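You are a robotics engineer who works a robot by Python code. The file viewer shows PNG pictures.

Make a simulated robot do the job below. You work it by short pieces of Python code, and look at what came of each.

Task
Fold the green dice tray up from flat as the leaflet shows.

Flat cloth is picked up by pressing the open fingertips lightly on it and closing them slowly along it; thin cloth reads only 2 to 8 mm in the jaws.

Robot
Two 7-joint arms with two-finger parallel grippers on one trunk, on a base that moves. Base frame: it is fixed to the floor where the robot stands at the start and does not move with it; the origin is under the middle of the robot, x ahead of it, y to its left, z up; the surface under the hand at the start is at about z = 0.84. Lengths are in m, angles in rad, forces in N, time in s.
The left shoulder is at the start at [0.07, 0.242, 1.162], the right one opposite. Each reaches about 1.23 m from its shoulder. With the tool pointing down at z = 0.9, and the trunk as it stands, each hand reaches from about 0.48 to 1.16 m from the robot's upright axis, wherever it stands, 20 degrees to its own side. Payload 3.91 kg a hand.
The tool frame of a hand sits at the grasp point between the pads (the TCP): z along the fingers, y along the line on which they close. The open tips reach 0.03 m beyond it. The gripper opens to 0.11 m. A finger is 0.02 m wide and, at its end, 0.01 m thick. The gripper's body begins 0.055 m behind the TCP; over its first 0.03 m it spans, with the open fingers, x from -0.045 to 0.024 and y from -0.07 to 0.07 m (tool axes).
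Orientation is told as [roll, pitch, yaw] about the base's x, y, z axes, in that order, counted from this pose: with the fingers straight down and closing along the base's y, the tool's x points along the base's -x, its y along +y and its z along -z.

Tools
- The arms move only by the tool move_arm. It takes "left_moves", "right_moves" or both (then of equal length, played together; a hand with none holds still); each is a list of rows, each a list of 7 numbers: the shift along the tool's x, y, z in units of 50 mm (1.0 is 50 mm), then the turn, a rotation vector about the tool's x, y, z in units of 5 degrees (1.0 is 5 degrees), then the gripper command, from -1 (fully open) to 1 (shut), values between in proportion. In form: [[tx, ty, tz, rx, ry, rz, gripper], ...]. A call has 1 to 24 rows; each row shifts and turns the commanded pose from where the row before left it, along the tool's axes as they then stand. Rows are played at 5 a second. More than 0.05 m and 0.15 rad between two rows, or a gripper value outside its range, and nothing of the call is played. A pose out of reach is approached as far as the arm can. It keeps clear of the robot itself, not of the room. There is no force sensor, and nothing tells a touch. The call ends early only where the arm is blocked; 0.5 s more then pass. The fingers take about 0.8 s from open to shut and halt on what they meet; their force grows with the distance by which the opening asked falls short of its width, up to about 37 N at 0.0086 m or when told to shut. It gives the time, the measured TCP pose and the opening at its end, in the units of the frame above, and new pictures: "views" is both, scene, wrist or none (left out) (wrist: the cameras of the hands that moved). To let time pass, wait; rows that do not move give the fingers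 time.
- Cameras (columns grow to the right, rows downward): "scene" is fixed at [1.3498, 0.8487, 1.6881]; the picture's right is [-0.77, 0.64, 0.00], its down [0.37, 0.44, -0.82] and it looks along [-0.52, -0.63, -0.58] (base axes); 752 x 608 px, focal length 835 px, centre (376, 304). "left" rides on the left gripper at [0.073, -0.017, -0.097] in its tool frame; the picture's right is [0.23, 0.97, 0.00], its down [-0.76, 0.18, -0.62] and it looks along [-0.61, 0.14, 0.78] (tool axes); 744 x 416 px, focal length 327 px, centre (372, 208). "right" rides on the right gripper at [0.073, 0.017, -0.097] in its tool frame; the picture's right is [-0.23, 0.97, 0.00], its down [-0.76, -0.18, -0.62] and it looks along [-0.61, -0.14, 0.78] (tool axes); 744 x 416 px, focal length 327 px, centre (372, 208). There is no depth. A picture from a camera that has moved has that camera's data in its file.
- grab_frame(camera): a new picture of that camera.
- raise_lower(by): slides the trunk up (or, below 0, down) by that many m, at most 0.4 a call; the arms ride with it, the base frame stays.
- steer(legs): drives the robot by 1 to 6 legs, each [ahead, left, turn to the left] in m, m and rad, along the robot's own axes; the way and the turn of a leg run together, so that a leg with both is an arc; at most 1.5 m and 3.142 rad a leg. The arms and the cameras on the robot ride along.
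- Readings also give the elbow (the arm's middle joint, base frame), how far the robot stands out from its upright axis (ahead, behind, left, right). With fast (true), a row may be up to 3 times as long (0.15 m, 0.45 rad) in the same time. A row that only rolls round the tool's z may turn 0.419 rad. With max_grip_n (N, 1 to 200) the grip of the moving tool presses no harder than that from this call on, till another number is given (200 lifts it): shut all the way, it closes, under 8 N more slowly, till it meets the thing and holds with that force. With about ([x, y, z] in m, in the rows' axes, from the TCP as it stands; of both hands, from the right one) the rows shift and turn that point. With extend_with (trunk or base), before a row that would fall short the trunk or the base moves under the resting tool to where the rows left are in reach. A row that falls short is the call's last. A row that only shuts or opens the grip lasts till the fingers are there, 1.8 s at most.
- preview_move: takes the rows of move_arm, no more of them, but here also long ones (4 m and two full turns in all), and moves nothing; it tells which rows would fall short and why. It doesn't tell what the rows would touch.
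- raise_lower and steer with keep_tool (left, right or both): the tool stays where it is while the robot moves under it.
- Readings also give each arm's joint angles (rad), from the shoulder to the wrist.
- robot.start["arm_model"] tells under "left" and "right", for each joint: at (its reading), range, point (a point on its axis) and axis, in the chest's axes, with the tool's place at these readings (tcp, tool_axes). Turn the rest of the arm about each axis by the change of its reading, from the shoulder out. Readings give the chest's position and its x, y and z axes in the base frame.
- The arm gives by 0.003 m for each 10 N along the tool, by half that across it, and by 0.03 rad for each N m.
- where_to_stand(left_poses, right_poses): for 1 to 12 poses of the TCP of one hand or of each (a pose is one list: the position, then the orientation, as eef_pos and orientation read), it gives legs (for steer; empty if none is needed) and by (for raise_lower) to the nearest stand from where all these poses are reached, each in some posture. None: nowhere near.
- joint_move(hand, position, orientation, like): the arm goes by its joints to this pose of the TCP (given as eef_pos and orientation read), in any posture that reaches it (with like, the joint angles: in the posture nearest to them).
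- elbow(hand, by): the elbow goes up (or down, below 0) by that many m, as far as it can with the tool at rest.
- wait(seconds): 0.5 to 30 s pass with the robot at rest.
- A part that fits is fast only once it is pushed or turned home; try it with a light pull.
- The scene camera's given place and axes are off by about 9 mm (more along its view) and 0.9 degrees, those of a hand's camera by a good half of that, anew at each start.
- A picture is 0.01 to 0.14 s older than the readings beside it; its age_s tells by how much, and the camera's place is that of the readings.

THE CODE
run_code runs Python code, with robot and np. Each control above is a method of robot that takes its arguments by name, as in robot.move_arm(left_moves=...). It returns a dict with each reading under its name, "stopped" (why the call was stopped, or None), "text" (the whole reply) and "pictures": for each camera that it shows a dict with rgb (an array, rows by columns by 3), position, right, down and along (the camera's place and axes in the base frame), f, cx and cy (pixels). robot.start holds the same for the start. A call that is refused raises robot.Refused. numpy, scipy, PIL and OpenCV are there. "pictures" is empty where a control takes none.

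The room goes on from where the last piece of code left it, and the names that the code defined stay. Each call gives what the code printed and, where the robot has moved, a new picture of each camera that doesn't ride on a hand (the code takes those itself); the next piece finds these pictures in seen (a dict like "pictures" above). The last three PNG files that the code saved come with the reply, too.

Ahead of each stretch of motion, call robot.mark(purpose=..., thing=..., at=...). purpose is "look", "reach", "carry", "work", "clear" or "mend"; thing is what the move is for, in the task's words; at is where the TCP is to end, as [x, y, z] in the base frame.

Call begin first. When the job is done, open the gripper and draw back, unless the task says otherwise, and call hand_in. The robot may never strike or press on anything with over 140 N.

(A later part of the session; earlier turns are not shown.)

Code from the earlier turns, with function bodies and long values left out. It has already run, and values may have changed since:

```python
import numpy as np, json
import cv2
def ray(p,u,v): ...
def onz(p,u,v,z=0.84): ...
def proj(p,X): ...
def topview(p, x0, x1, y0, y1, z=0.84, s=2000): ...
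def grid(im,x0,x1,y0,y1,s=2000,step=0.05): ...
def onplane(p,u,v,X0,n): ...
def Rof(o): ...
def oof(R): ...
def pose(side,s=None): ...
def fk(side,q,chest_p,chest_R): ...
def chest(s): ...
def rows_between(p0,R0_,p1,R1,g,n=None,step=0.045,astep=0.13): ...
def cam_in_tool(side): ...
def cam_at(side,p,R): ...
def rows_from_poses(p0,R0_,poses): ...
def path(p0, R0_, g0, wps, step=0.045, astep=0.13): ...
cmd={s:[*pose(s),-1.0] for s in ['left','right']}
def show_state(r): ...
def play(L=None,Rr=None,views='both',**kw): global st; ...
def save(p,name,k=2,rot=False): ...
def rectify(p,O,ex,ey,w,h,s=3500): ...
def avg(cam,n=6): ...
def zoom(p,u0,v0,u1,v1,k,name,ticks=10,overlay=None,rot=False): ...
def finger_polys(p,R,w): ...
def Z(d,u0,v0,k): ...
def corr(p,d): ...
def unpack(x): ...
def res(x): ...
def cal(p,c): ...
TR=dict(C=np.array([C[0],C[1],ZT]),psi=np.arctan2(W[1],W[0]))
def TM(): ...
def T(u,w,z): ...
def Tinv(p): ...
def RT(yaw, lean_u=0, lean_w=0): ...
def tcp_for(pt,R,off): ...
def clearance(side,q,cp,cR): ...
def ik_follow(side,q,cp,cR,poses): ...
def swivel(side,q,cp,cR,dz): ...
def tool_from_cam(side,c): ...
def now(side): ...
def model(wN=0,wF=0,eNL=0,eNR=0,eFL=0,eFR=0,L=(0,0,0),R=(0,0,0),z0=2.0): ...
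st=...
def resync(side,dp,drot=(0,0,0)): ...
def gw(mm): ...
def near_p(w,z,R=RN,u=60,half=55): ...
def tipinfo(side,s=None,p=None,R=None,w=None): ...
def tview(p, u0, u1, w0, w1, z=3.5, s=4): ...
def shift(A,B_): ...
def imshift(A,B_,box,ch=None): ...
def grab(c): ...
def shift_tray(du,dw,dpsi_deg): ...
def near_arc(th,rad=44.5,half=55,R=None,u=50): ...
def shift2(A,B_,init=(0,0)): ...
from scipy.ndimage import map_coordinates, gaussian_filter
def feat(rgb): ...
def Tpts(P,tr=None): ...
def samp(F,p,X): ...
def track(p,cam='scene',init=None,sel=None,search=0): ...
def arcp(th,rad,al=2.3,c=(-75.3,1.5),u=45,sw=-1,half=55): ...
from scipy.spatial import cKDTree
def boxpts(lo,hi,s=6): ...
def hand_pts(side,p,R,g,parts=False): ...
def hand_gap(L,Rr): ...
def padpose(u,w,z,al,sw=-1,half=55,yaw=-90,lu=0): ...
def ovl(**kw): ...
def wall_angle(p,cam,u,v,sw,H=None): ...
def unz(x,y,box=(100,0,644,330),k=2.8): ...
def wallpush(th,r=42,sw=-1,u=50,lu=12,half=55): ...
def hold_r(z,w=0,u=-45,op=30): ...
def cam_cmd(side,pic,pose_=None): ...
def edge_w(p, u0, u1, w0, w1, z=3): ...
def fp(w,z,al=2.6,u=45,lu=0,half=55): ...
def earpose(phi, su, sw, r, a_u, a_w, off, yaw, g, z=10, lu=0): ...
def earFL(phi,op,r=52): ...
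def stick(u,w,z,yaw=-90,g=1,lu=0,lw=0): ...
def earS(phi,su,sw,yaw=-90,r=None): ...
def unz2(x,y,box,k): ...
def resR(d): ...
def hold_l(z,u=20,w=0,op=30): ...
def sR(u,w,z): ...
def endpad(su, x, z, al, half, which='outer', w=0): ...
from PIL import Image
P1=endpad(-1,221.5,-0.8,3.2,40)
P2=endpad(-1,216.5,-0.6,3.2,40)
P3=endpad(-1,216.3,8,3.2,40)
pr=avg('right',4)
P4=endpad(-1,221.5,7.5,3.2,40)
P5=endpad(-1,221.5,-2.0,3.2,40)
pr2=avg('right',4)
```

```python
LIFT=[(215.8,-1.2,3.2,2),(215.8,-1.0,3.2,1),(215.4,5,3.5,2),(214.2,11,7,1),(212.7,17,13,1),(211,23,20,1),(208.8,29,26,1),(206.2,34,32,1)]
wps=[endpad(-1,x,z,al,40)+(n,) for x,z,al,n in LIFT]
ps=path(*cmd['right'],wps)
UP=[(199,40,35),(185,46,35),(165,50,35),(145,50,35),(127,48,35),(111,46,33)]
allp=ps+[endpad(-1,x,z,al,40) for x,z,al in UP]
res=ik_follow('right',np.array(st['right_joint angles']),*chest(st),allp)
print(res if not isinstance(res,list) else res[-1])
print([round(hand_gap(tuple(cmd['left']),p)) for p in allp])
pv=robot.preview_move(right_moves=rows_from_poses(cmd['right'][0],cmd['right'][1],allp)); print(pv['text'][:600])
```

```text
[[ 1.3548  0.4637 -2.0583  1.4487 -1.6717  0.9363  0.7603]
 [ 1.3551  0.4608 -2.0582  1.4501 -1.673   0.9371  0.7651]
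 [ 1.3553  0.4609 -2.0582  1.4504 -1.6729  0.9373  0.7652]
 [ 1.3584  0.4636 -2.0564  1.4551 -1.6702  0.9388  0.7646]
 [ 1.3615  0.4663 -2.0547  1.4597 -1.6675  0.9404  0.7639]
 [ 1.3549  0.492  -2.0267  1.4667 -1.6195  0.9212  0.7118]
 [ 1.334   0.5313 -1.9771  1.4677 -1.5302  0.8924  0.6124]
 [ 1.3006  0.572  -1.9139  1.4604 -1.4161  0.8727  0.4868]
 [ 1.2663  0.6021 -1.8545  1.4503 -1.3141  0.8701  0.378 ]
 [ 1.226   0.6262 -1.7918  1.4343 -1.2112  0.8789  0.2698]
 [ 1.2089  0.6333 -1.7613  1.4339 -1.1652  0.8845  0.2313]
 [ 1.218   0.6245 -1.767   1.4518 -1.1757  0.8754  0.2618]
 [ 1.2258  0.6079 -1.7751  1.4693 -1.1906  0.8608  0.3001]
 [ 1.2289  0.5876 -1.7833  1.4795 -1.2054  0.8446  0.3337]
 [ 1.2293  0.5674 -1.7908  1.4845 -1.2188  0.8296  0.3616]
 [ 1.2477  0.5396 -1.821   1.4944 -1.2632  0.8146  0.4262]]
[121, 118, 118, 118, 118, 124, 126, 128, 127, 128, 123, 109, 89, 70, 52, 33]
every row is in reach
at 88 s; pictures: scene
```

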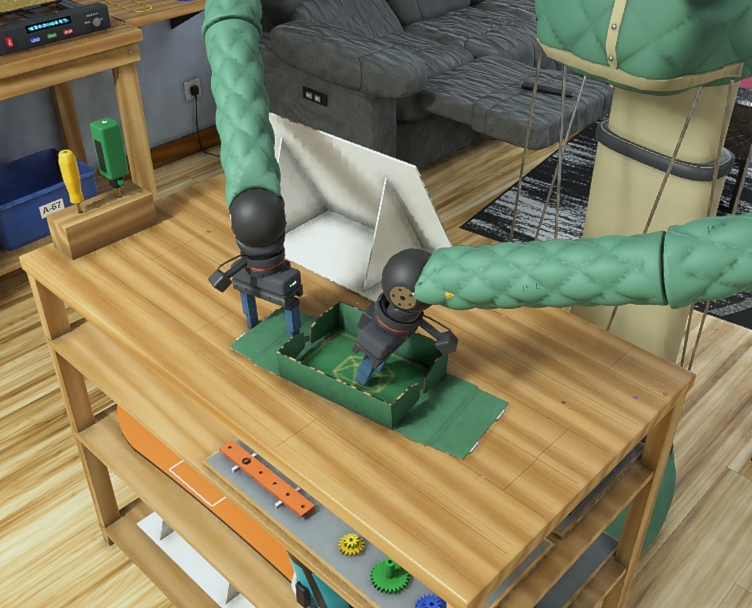

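```python
print([clearance('right',q,*chest(st)).min().round(3) for q in res])
ps1=ps+[endpad(-1,203,37.5,35,40),endpad(-1,198,41,35,40)]
robot.mark(purpose='work',thing='right end wall of the dice tray',at=list(map(float,ps1[-1][0])))
r=play(Rr=ps1)
tipinfo('right')
def both_pics(side='right',crop=(220,240,400,400),k=6,n=3):
    p=avg(side,n); Image.fromarray(np.ascontiguousarray(p['rgb'][::-1,::-1])).resize((1488,832),Image.BICUBIC).save('h.png')
    s=avg('scene',n); zoom(s,*crop,k,'s.png'); return p,s
pr,s=both_pics()
```

```text
[np.float64(0.08), np.float64(0.08), np.float64(0.08), np.float64(0.082), np.float64(0.083), np.float64(0.084), np.float64(0.08), np.float64(0.074), np.float64(0.066), np.float64(0.057), np.float64(0.054), np.float64(0.058), np.float64(0.062), np.float64(0.063), np.float64(0.062), np.float64(0.067)]
left pos [0.7194 0.0893 0.8746] ori [ 0.003 -0.349 -1.283] w 0.0295 err mm [ 1.9 -2.3 10.7] rot err [ 0.001 -0.003 -0.001] elbow [0.4439, 0.5532, 1.228] q [1.002, 0.679, -1.588, 1.681, 1.143, -0.918, -0.232]
right pos [ 0.7793 -0.1053  0.9285] ori [-0.605  0.001 -2.853] w 0.0804 err mm [ 0.3 -2.9 -0.3] rot err [-0.005 -0.003 -0.002] elbow [0.4912, -0.5393, 1.3032] q [1.211, 0.653, -1.751, 1.47, -1.194, 0.881, 0.258]
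t 91.1 stopped None chest [0.0132, 0.0004, 1.4678]
right f-1: pad [-135.2   -0.4   86.4] lowest 86.4  f1: pad [-201.4   -0.6   40.7] lowest 35.0
at 91 s; pictures: scene, h.png, s.png
```

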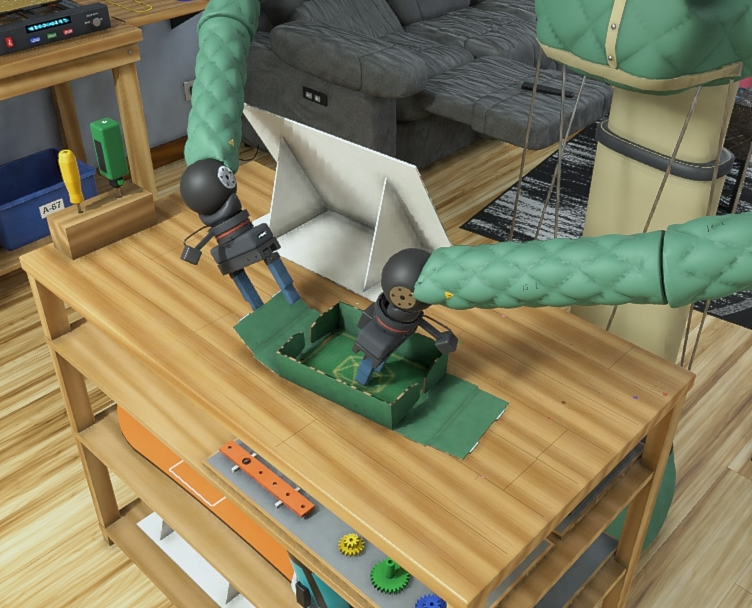

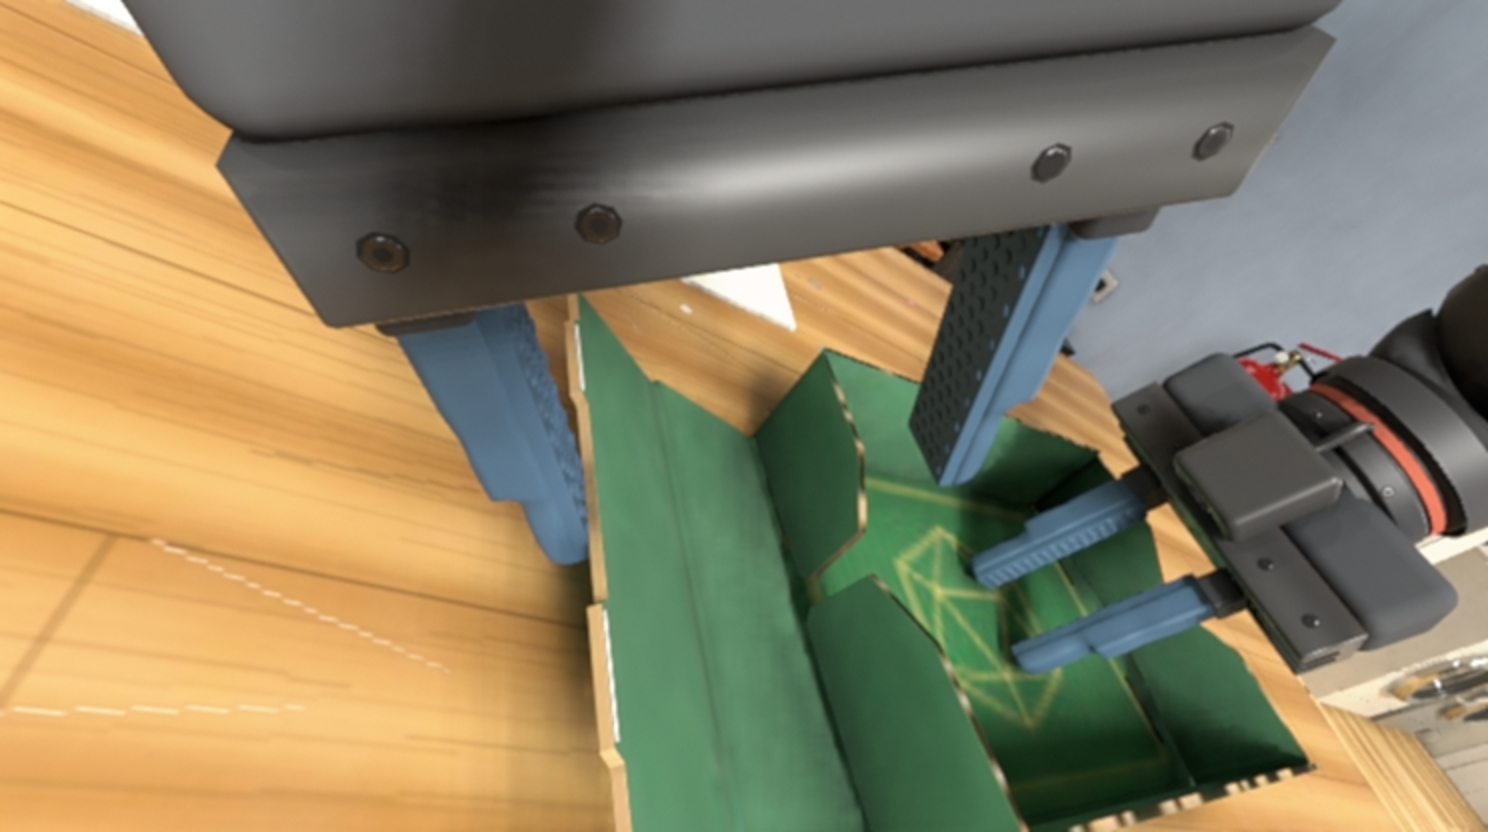

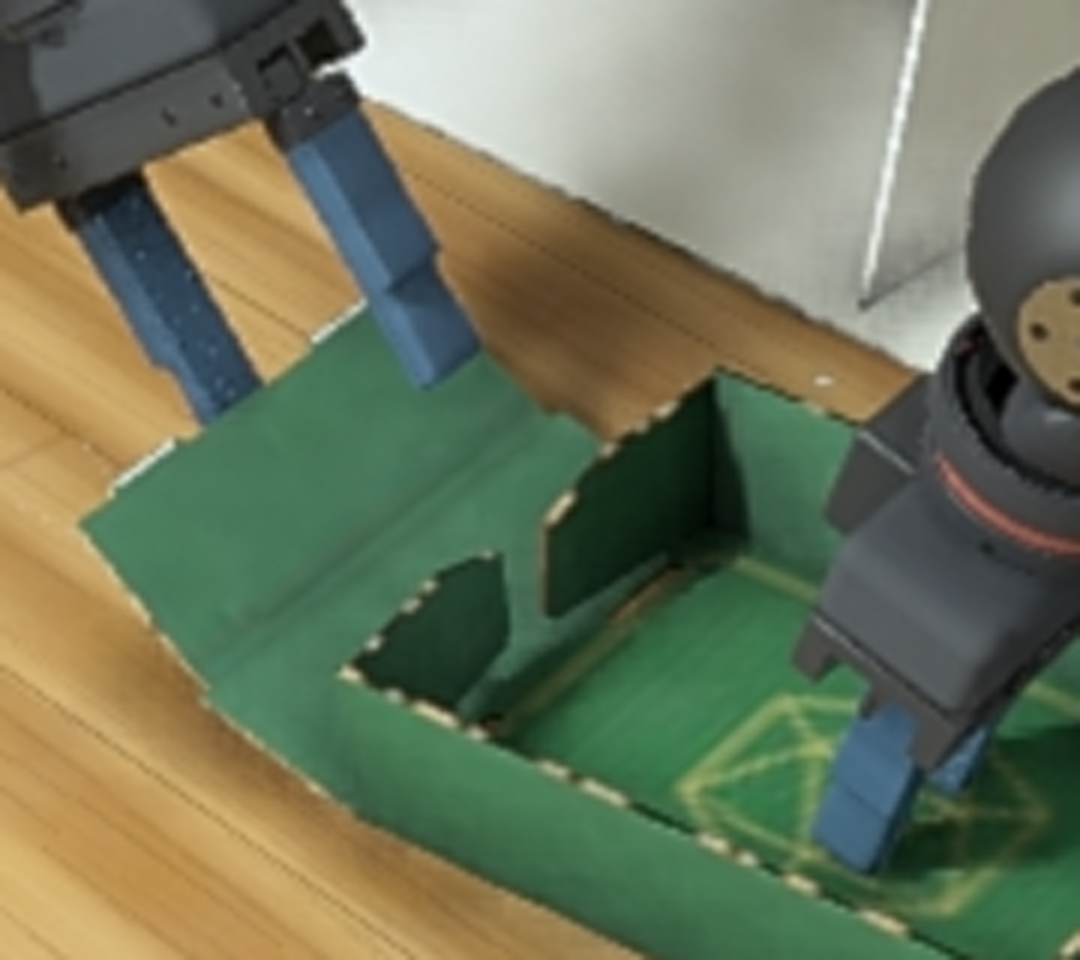

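```python
UP=[(190,46,35),(181,51,35),(171,55,35),(160,56.5,35),(148,56,35),(136,53,35),(125,49,35),(116,46.5,34),(110,45.5,33)]
ps=[endpad(-1,x,z,al,40) for x,z,al in UP]
print([round(hand_gap(tuple(cmd['left']),p)) for p in ps])
robot.mark(purpose='work',thing='right end wall of the dice tray',at=list(map(float,ps[-1][0])))
r=play(Rr=ps)
tipinfo('right')
pr,s=both_pics()
```

```text
[114, 105, 96, 86, 74, 61, 50, 39, 32]
left pos [0.7193 0.0893 0.8746] ori [ 0.003 -0.35  -1.286] w 0.0295 err mm [ 1.8 -2.3 10.7] rot err [-0.    -0.003 -0.004] elbow [0.4439, 0.5532, 1.228] q [1.002, 0.677, -1.587, 1.681, 1.143, -0.918, -0.232]
right pos [ 0.7516 -0.0174  0.9312] ori [-0.577  0.003 -2.853] w 0.0804 err mm [-1.7 -0.9 -1.5] rot err [ 0.002 -0.003 -0.002] elbow [0.5205, -0.4951, 1.3045] q [1.248, 0.555, -1.812, 1.525, -1.292, 0.808, 0.452]
t 93.2 stopped None chest [0.0133, 0.0011, 1.4678]
right f-1: pad [-43.1  -1.7  87.7] lowest 87.7  f1: pad [-110.5   -1.8   43.8] lowest 38.3
at 93 s; pictures: scene, h.png, s.png
```

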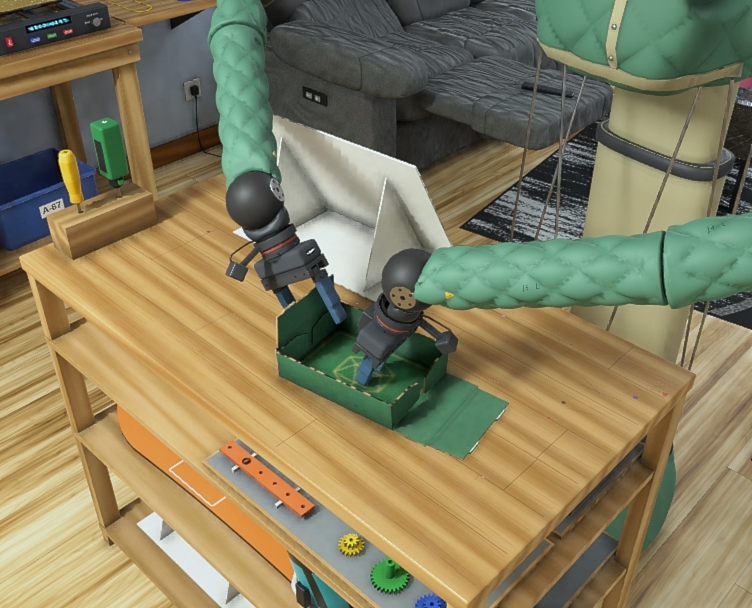

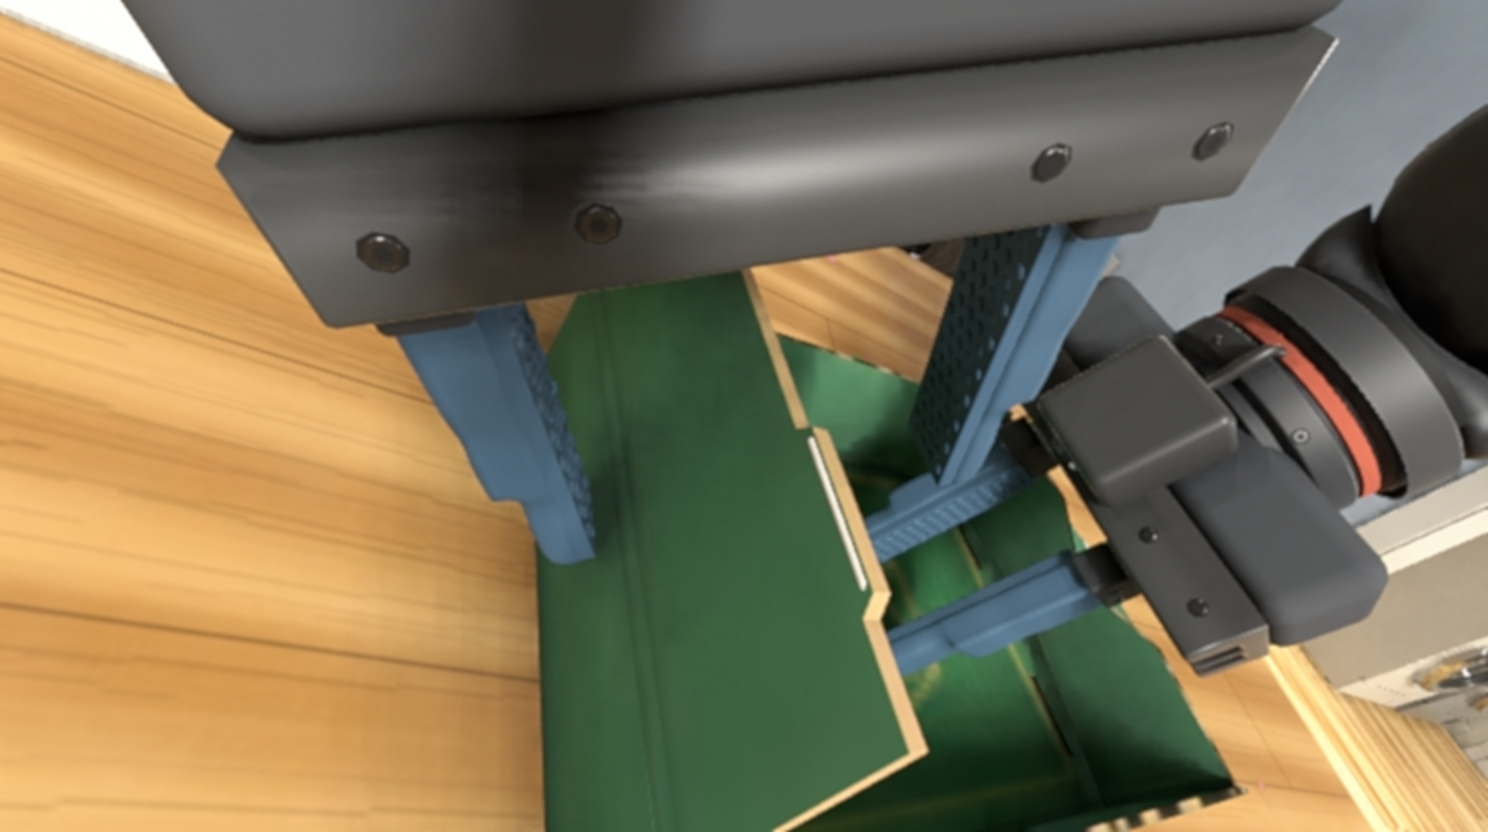

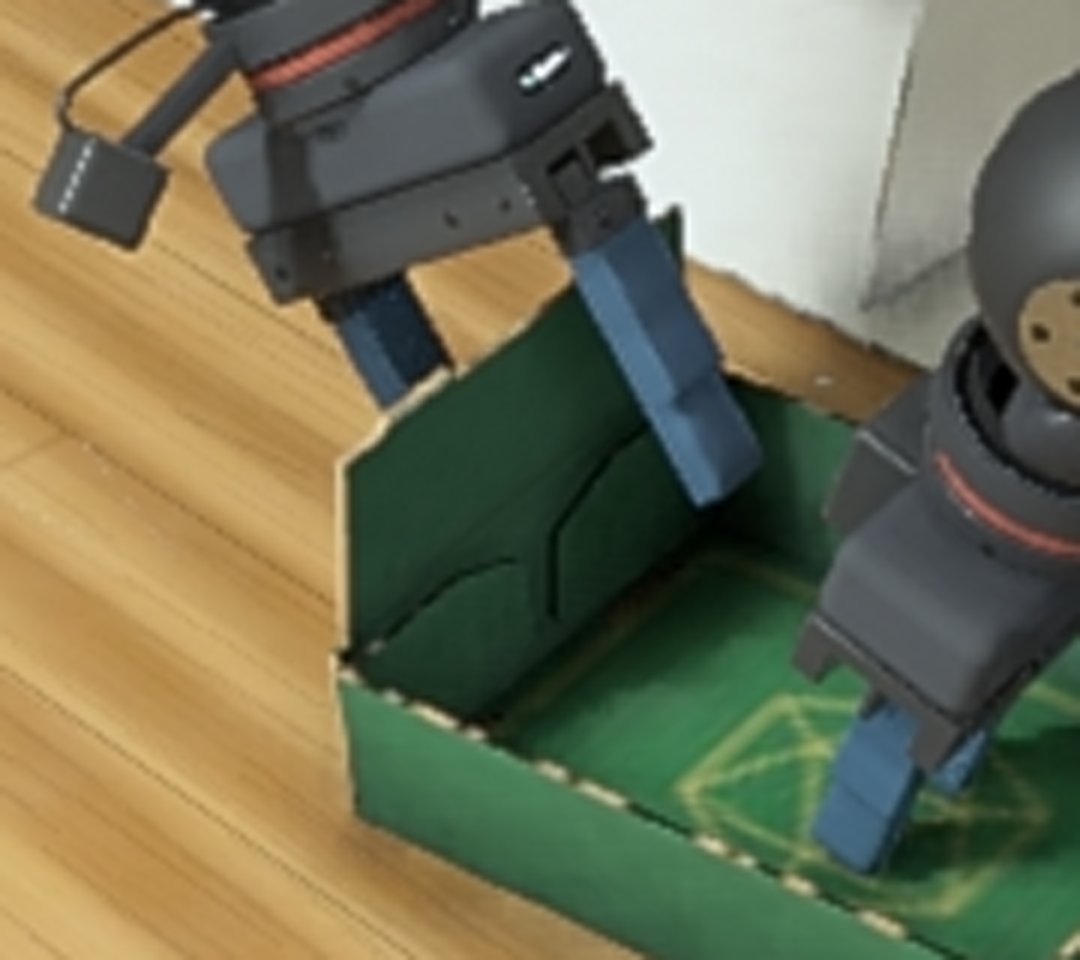

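```python
def rhold(z,u=-66,op=20): return stick(u,0,z,yaw=-180,g=gw(op))
Rp=[endpad(-1,124,58,33,40),endpad(-1,143,80,33,40),endpad(-1,162,102,31,40),endpad(-1,162,118,25,38),
    endpad(-1,143,122,18,32),endpad(-1,118,116,11,25),endpad(-1,96,102,5,17),endpad(-1,81,80,1,12),rhold(52),rhold(26),rhold(8),rhold(-2),rhold(-8)]
Lu=[(14,28),(25,56),(45,72),(70,76),(97,76),(123,76),(147,74),(166,68),(178,56),(184,40),(186,24)]
Lp=[tuple(cmd['left'])]*3
for i,(u,z) in enumerate(Lu):
    t=(i+1)/12
    Lp.append(stick(u,-3*(1-t),z,yaw=-90*(1-t),g=gw(np.interp(i,[0,2,8],[30,32,80])),lu=20+(3.2-20)*t))
Lp.append(endpad(1,227,7,3.2,40))
Rp+= [Rp[-1]]*(len(Lp)-len(Rp))
print([round(hand_gap(a,b)) for a,b in zip(Lp,Rp)])
def tray_pts(**kw):
    out=[]
    for k,v in model(**kw).items():
        if k=='base': continue
        c=v.mean(0)
        for i in range(len(v)):
            for s_ in np.linspace(0,1,40):
                e=v[i]+(v[(i+1)%len(v)]-v[i])*s_
                for q in (1,0.8,0.6,0.4,0.2): out.append(c+(e-c)*q)
    return np.array(out)
TP=cKDTree(tray_pts(wN=89,wF=87,eFL=92,eNL=90,eFR=90,eNR=90,R=(53,2,2)))
print('L-tray',[round(TP.query(hand_pts('left',*a))[0].min()*1000) for a in Lp])
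print('R-tray',[round(TP.query(hand_pts('right',*a))[0].min()*1000) for a in Rp])
Q=ik_follow('right',np.array(st['right_joint angles']),*chest(st),Rp); print([float(clearance('right',q,*chest(st)).min().round(3)) for q in Q])
Ql=ik_follow('left',np.array(st['left_joint angles']),*chest(st),Lp); print(Ql[-1])
lr=rows_from_poses(*cmd['left'][:2],Lp); rr=rows_from_poses(*cmd['right'][:2],Rp)
for rows in (lr,rr):
    a=np.array(rows); print((np.linalg.norm(a[:,:3],axis=1)*50).round(), (np.linalg.norm(a[:,3:6],axis=1)*np.radians(5)).round(3))
print(robot.preview_move(left_moves=lr,right_moves=rr)['text'][:600])
```

```text
[49, 74, 97, 86, 76, 80, 73, 73, 88, 107, 123, 132, 135, 136, 138]
L-tray [19, 19, 19, 44, 48, 45, 26, 24, 30, 33, 34, 32, 30, 20, 10]
R-tray [6, 2, 4, 21, 32, 48, 55, 39, 22, 16, 14, 14, 14, 14, 14]
[0.073, 0.086, 0.105, 0.128, 0.142, 0.147, 0.144, 0.134, 0.118, 0.104, 0.094, 0.089, 0.086, 0.086, 0.086]
[ 0.8987  0.8638 -1.4616  1.7647  1.0747 -1.2131  1.2421]
[ 0.  0.  0. 33. 30. 25. 25. 26. 25. 23. 19. 16. 17. 16. 15.] [0.    0.    0.    0.134 0.133 0.133 0.133 0.133 0.133 0.133 0.133 0.133
 0.133 0.133 0.133]
[19. 29. 28. 13. 18. 25. 24. 26. 28. 26. 18. 10.  6.  0.  0.] [0.    0.    0.035 0.105 0.122 0.122 0.105 0.07  0.017 0.    0.    0.
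 0.    0.    0.   ]
every row is in reach
at 93 s; pictures: scene
```

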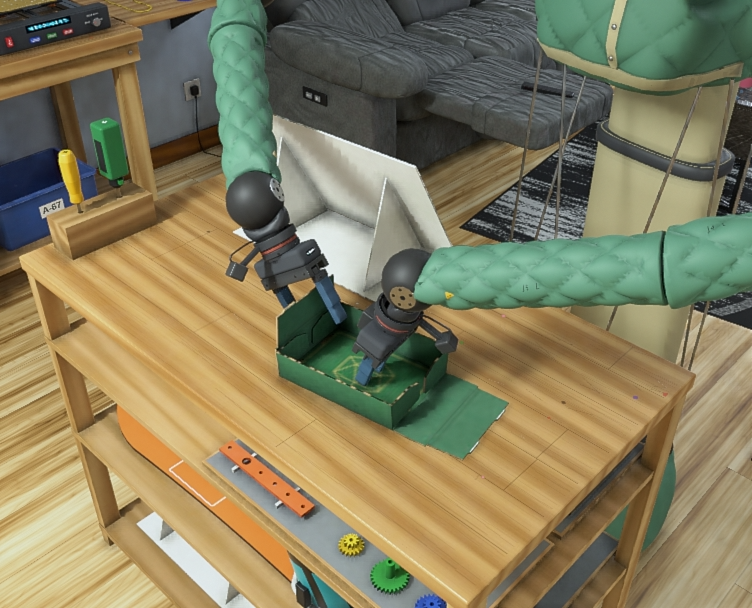

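```python
upR=(pr,s)
robot.mark(purpose='clear',thing='right end wall of the dice tray',at=list(map(float,Rp[4][0])))
r=play(Rr=Rp[:5])
pr,s=both_pics()
zoom(s,220,240,400,400,6,'s2.png',overlay=ovl(wN=89,wF=87,eFL=92,eNL=90,eFR=90,eNR=90,R=(53,2,2)))
```

```text
left pos [0.7193 0.0894 0.8746] ori [ 0.001 -0.35  -1.284] w 0.0295 err mm [ 1.8 -2.2 10.7] rot err [-0.001 -0.001 -0.003] elbow [0.4432, 0.5534, 1.2261] q [1.002, 0.679, -1.587, 1.682, 1.143, -0.918, -0.23]
right pos [ 0.7611 -0.0458  1.0022] ori [-0.314  0.008 -2.85 ] w 0.0637 err mm [-0.5 -1.5  1.5] rot err [ 0.002 -0.008  0.001] elbow [0.5399, -0.4979, 1.3915] q [1.447, 0.559, -1.93, 1.642, -1.473, 0.923, 0.716]
t 94.7 stopped None chest [0.0124, 0.0029, 1.4666]
at 95 s; pictures: scene, h.png, s.png, s2.png
```

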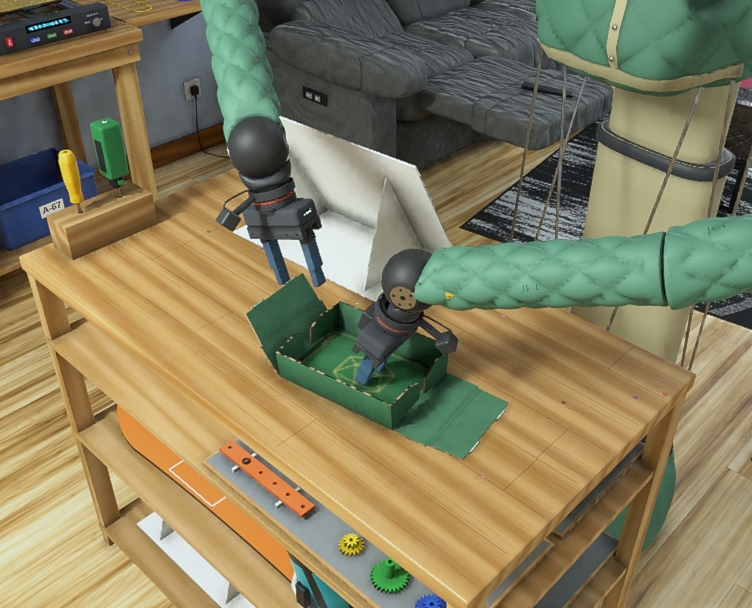

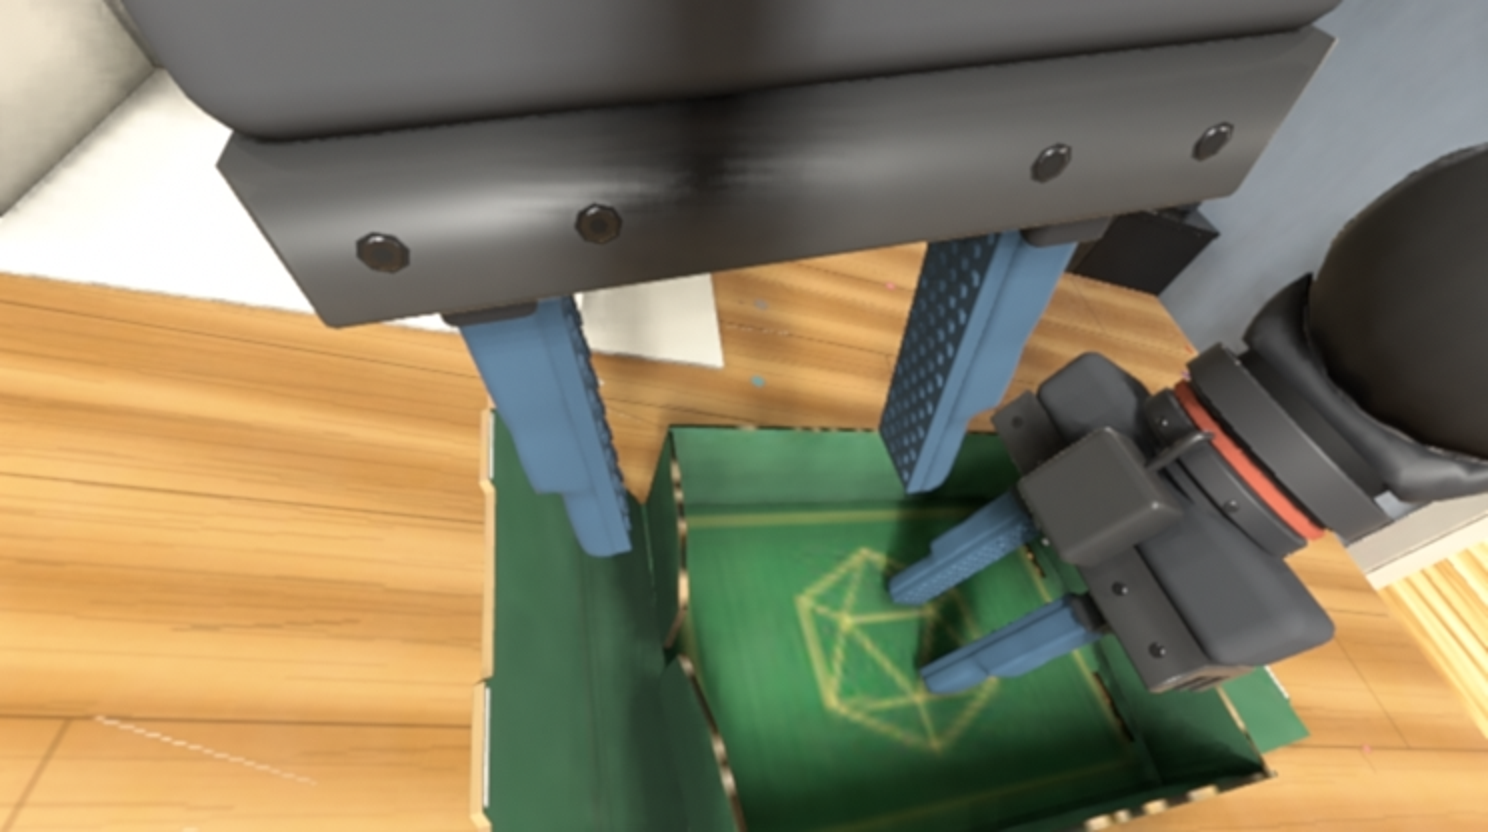

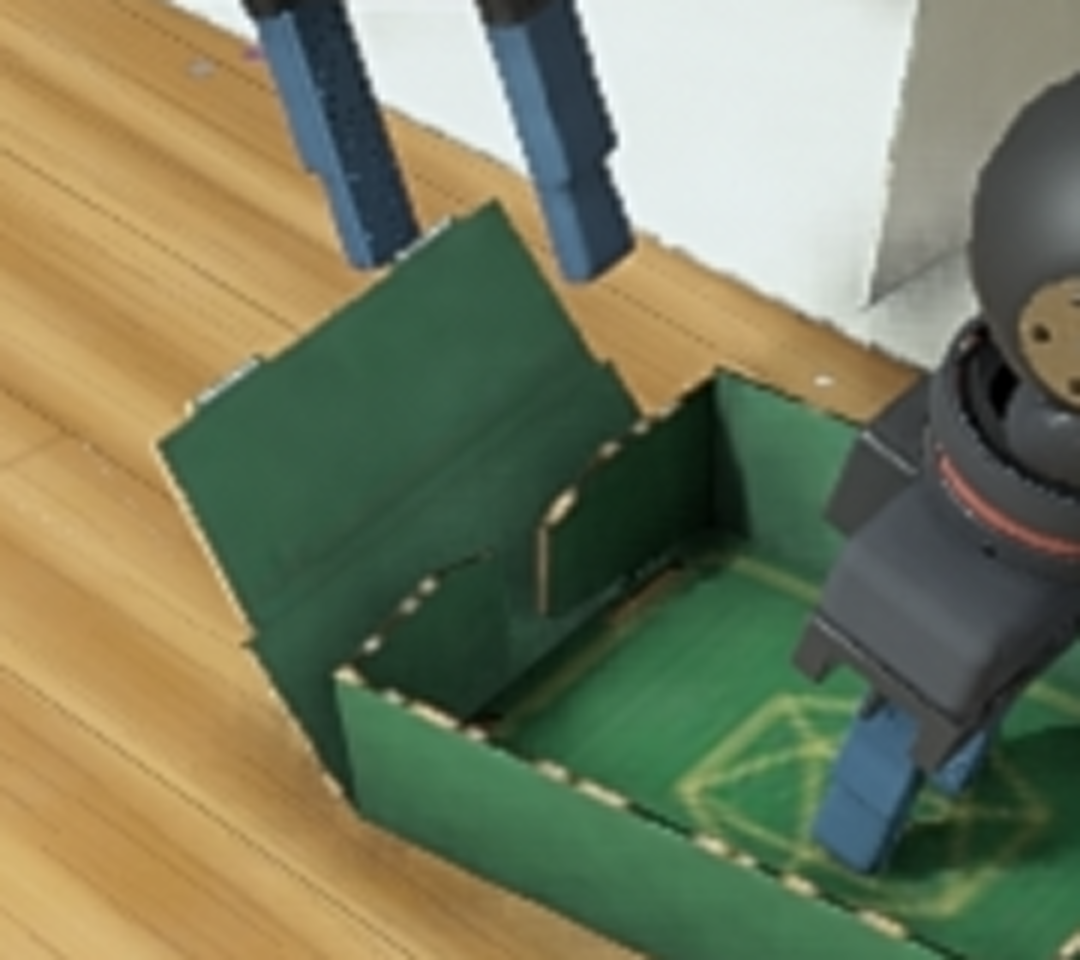

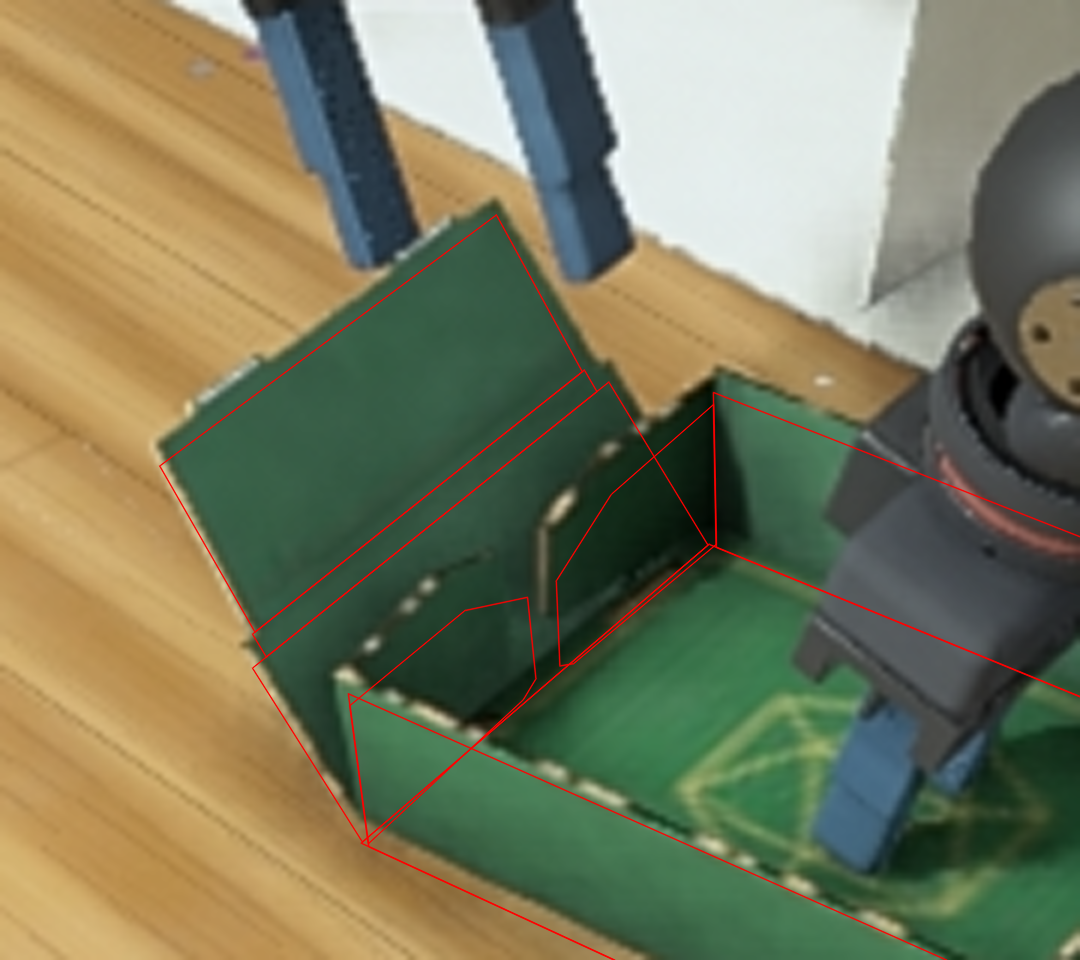

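```python
Lq=Lp[3:]
Rq=[endpad(-1,136,121,16,30),endpad(-1,120,116,11,25)]+Rp[6:13]
Rq+= [Rq[-1]]*(len(Lq)-len(Rq))
print([round(hand_gap(a,b)) for a,b in zip(Lq,Rq)])
assert min(hand_gap(a,b) for a,b in zip(Lq,Rq))>25
robot.mark(purpose='reach',thing='left end flap of the dice tray',at=list(map(float,Lq[-1][0])))
r=play(L=Lq,Rr=Rq)
tipinfo('left'); tipinfo('right')
pl,s=both_pics('left',crop=(220,230,530,475),k=4)
```

```text
[67, 64, 52, 53, 69, 89, 110, 125, 133, 135, 136, 138]
left pos [0.6705 0.2533 0.8795] ori [-0.051  0.002  0.289] w 0.0796 err mm [-2.   0.1  0. ] rot err [ 0.004  0.003 -0.002] elbow [0.3654, 0.632, 1.2351] q [0.901, 0.867, -1.461, 1.785, 1.065, -1.227, 1.257]
right pos [0.7455 0.0102 0.8729] ori [-0.003  0.    -2.851] w 0.0198 err mm [-0.1  1.  10.6] rot err [ 0.003  0.001 -0.   ] elbow [0.5831, -0.3746, 1.3546] q [1.384, 0.305, -2.103, 1.482, -1.733, 0.97, 0.988]
t 97.4 stopped None chest [0.0095, 0.0029, 1.4681]
left f-1: pad [148.1  -2.   11.3] lowest 11.2  f1: pad [227.6  -1.9   7.2] lowest 6.7
right f-1: pad [-55.    0.2   2.6] lowest 2.6  f1: pad [-74.8   0.2   2.6] lowest 2.5
at 97 s; pictures: scene, h.png, s.png
```

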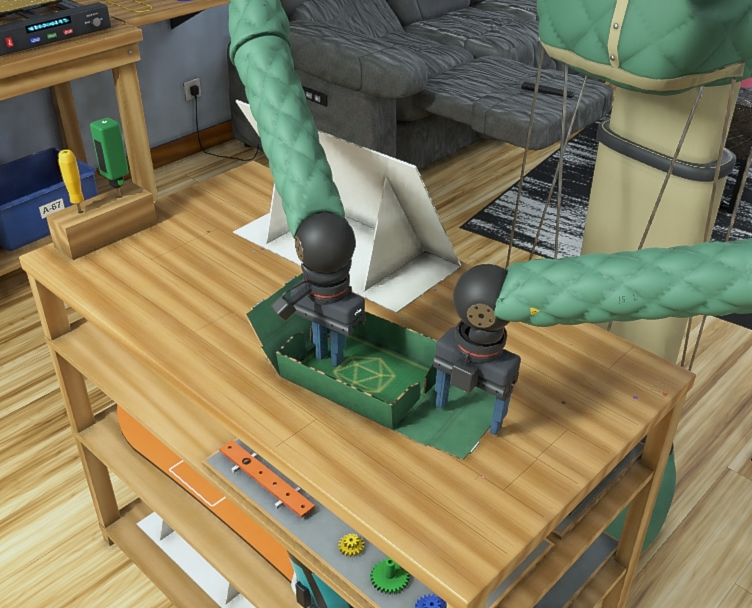

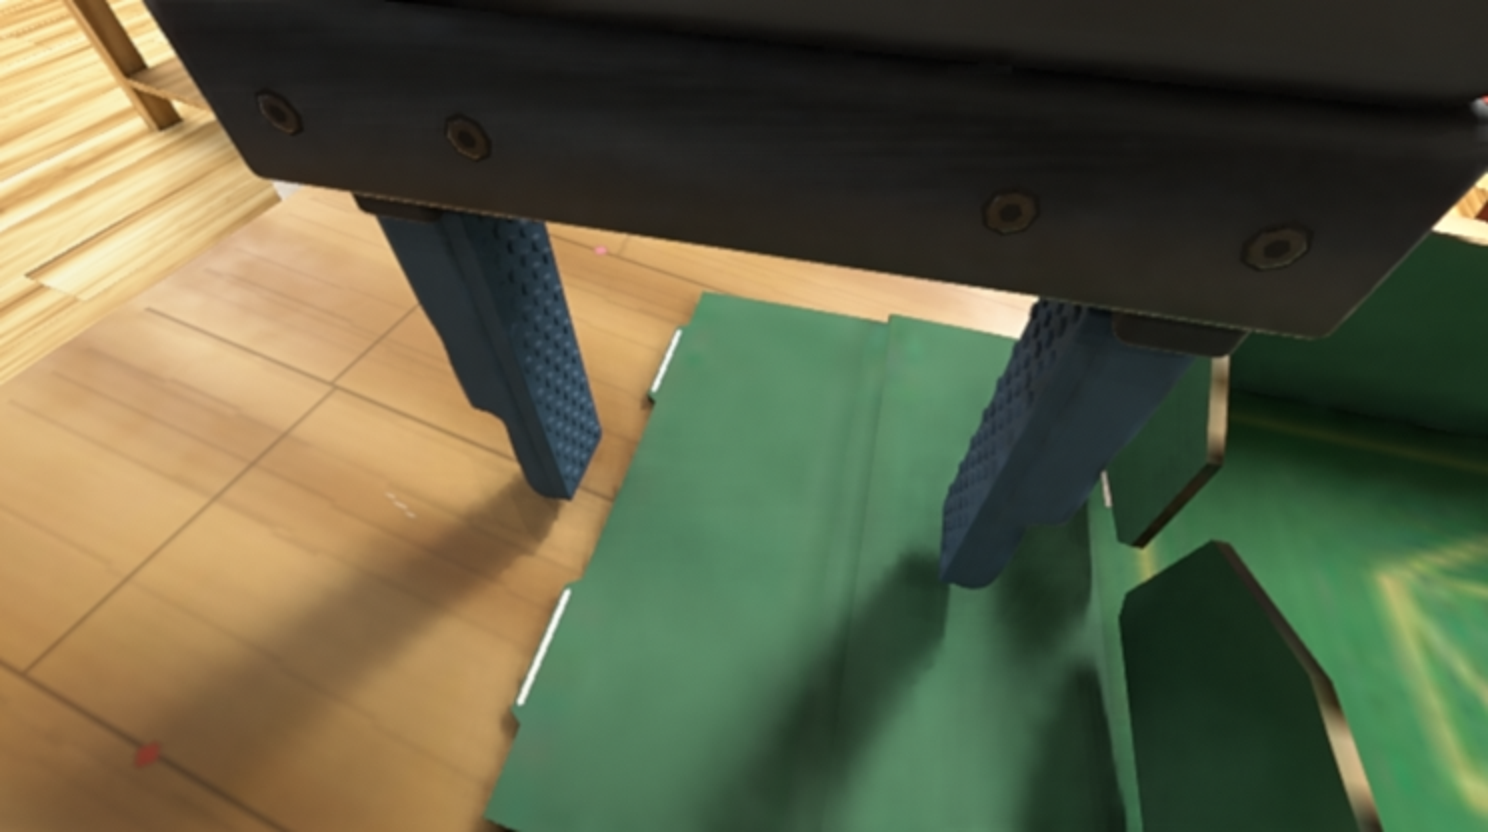

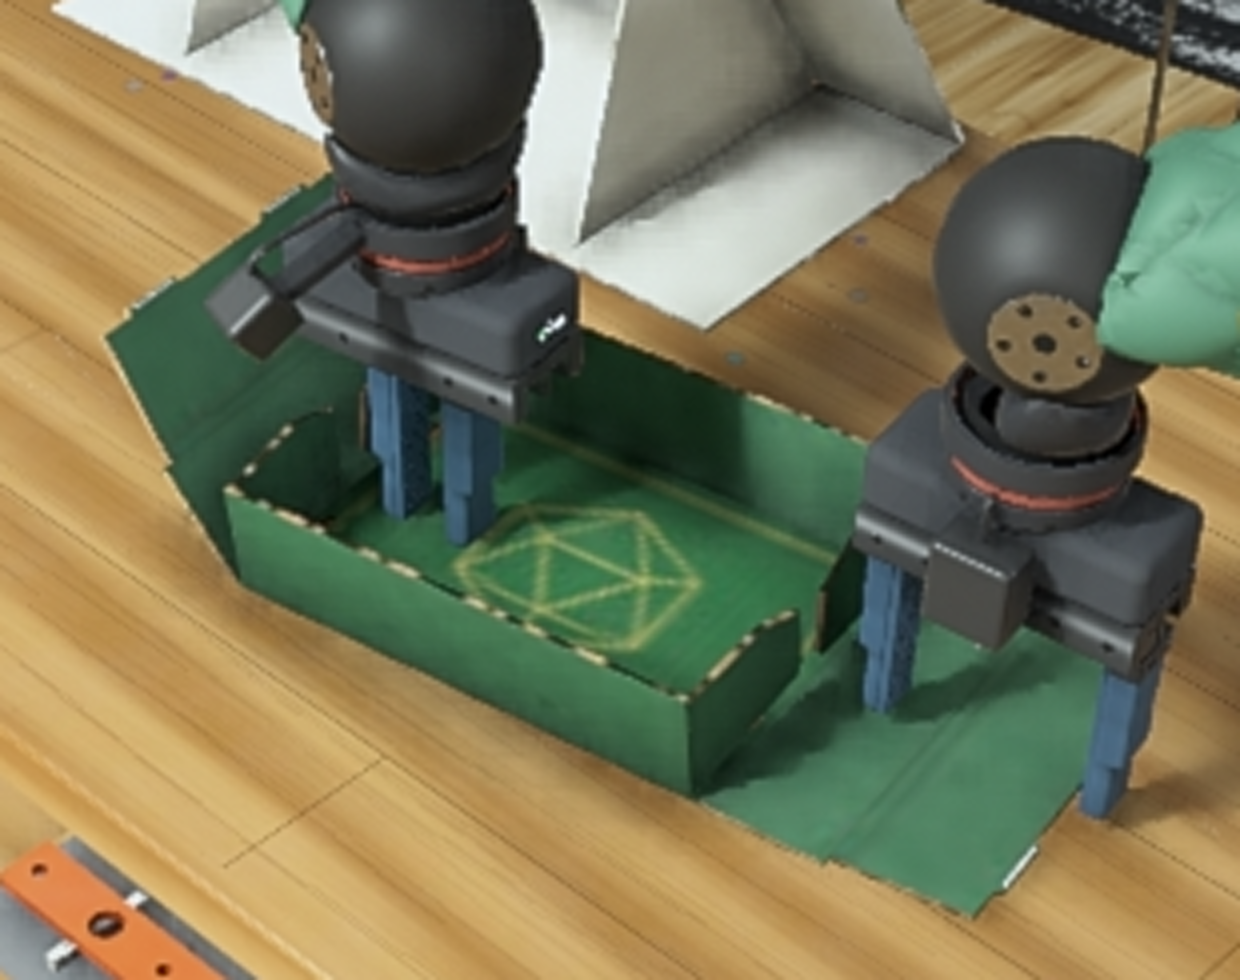

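```python
t=track(s,sel=lambda P:(P[:,1]>-60)&(P[:,1]<20)&(P[:,0]<60))
def rect(pic,u0,u1,w0,w1,z,k=8,name='rect.png',grid=10,gain=1.0):
    U,W=np.meshgrid(np.arange(u1,u0,-1/k),np.arange(w1,w0,-1/k))
    M=TM(); P=TR['C']+(U[...,None]*M[:,0]+W[...,None]*M[:,1]+np.array([0,0,z]))/1000
    uv=proj(pic,P.reshape(-1,3)).reshape(*U.shape,2).astype(np.float32)
    im=cv2.remap(pic['rgb'],uv[...,0]-0.5,uv[...,1]-0.5,cv2.INTER_CUBIC)
    im=np.clip(im.astype(float)*gain,0,255).astype(np.uint8)
    raw=im.copy()
    for u in np.arange(np.ceil(u0/grid)*grid,u1,grid):
        x=int((u1-u)*k); cv2.line(im,(x,0),(x,14),(255,0,0),1); cv2.line(im,(x,im.shape[0]-14),(x,im.shape[0]),(255,0,0),1); cv2.putText(im,str(int(u)),(x+2,26),0,0.4,(255,255,0),1)
    for w in np.arange(np.ceil(w0/grid)*grid,w1,grid):
        y=int((w1-w)*k); cv2.line(im,(0,y),(14,y),(255,0,0),1); cv2.putText(im,str(int(w)),(16,y+4),0,0.4,(255,255,0),1)
    Image.fromarray(im).save(name); return raw
plc=cal(pl,'left')
raw=rect(plc,90,235,-85,85,2.5,k=6)
gsm=raw.astype(float)
for w in (-20,-10,-25):
    row=gsm[int((85-w)*6)-10:int((85-w)*6)+10].mean(0); rg=row[:,0]-row[:,1]
    us=235-np.arange(len(rg))/6; i=np.argmin(np.gradient(gaussian_filter(rg,2))[:200]); print(w,'tip edge',us[i].round(1))
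row=gsm[int((85+20)*6):int((85+50)*6)].mean(0)[:,1]
print([(round(float(u),1),round(float(v))) for u,v in zip(us[::3],row[::3]) if 155<u<176])
```

```text
track: du,dw 0.45 -0.84 dpsi -0.16 corr 0.99 n 4130
-20 tip edge 219.8
-10 tip edge 219.8
-25 tip edge 219.8
[(175.5, 112), (175.0, 110), (174.5, 108), (174.0, 105), (173.5, 103), (173.0, 100), (172.5, 98), (172.0, 95), (171.5, 93), (171.0, 90), (170.5, 87), (170.0, 85), (169.5, 83), (169.0, 80), (168.5, 78), (168.0, 77), (167.5, 76), (167.0, 75), (166.5, 74), (166.0, 72), (165.5, 70), (165.0, 67), (164.5, 65), (164.0, 63), (163.5, 61), (163.0, 59), (162.5, 60), (162.0, 63), (161.5, 63), (161.0, 63), (160.5, 64), (160.0, 65), (159.5, 65), (159.0, 67), (158.5, 68), (158.0, 69), (157.5, 71), (157.0, 73), (156.5, 75), (156.0, 78), (155.5, 80)]
at 97 s; pictures: rect.png
```

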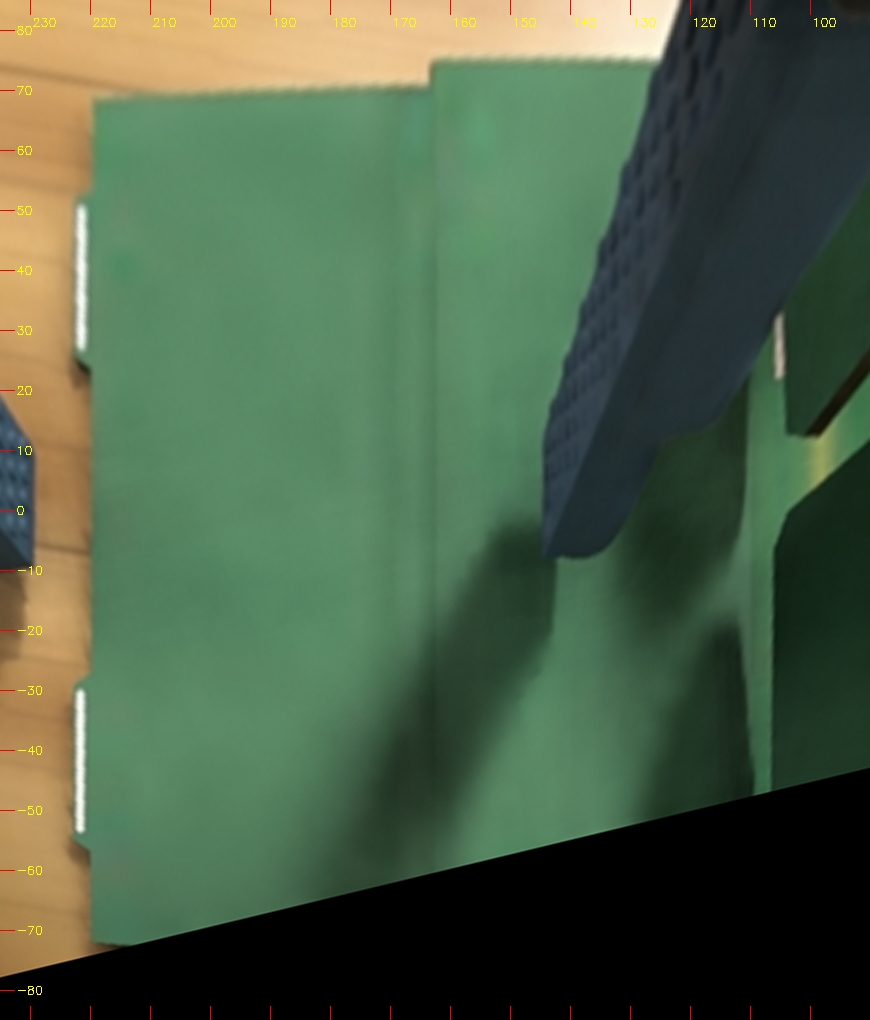

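```python
pl=avg('left',10); plc=cal(pl,'left')
raw=rect(plc,92,128,-55,40,2.5,k=12,grid=5,gain=1.7)
gsm=raw.astype(float); us=128-np.arange(gsm.shape[1])/12
for wa,wb in ((-18,-12),(-45,-30),(24,30)):
    row=gsm[int((40-wb)*12):int((40-wa)*12)].mean(0)[:,1]
    print((wa,wb),[(round(float(u),1),round(float(v))) for u,v in zip(us[::6],row[::6]) if 101<u<117])
rr_=avg('right',6); Image.fromarray(np.ascontiguousarray(np.clip(rr_['rgb'][::-1,::-1]*1.3,0,255).astype(np.uint8))).resize((1488,832),Image.BICUBIC).save('r.png')
```

```text
(-18, -12) [(116.5, 154), (116.0, 157), (115.5, 161), (115.0, 164), (114.5, 168), (114.0, 170), (113.5, 172), (113.0, 173), (112.5, 173), (112.0, 178), (111.5, 184), (111.0, 187), (110.5, 186), (110.0, 179), (109.5, 172), (109.0, 174), (108.5, 180), (108.0, 186), (107.5, 191), (107.0, 197), (106.5, 174), (106.0, 93), (105.5, 56), (105.0, 60), (104.5, 60), (104.0, 61), (103.5, 62), (103.0, 64), (102.5, 65), (102.0, 65), (101.5, 65)]
(-45, -30) [(116.5, 90), (116.0, 89), (115.5, 85), (115.0, 81), (114.5, 80), (114.0, 78), (113.5, 74), (113.0, 73), (112.5, 73), (112.0, 71), (111.5, 72), (111.0, 79), (110.5, 103), (110.0, 134), (109.5, 153), (109.0, 169), (108.5, 177), (108.0, 182), (107.5, 185), (107.0, 186), (106.5, 138), (106.0, 89), (105.5, 89), (105.0, 90), (104.5, 91), (104.0, 91), (103.5, 92), (103.0, 92), (102.5, 93), (102.0, 93), (101.5, 93)]
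(24, 30) [(116.5, 86), (116.0, 85), (115.5, 85), (115.0, 85), (114.5, 85), (114.0, 86), (113.5, 86), (113.0, 87), (112.5, 88), (112.0, 88), (111.5, 89), (111.0, 91), (110.5, 93), (110.0, 96), (109.5, 101), (109.0, 109), (108.5, 117), (108.0, 127), (107.5, 136), (107.0, 143), (106.5, 146), (106.0, 195), (105.5, 255), (105.0, 254), (104.5, 191), (104.0, 102), (103.5, 89), (103.0, 96), (102.5, 98), (102.0, 98), (101.5, 100)]
at 97 s; pictures: rect.png, r.png
```

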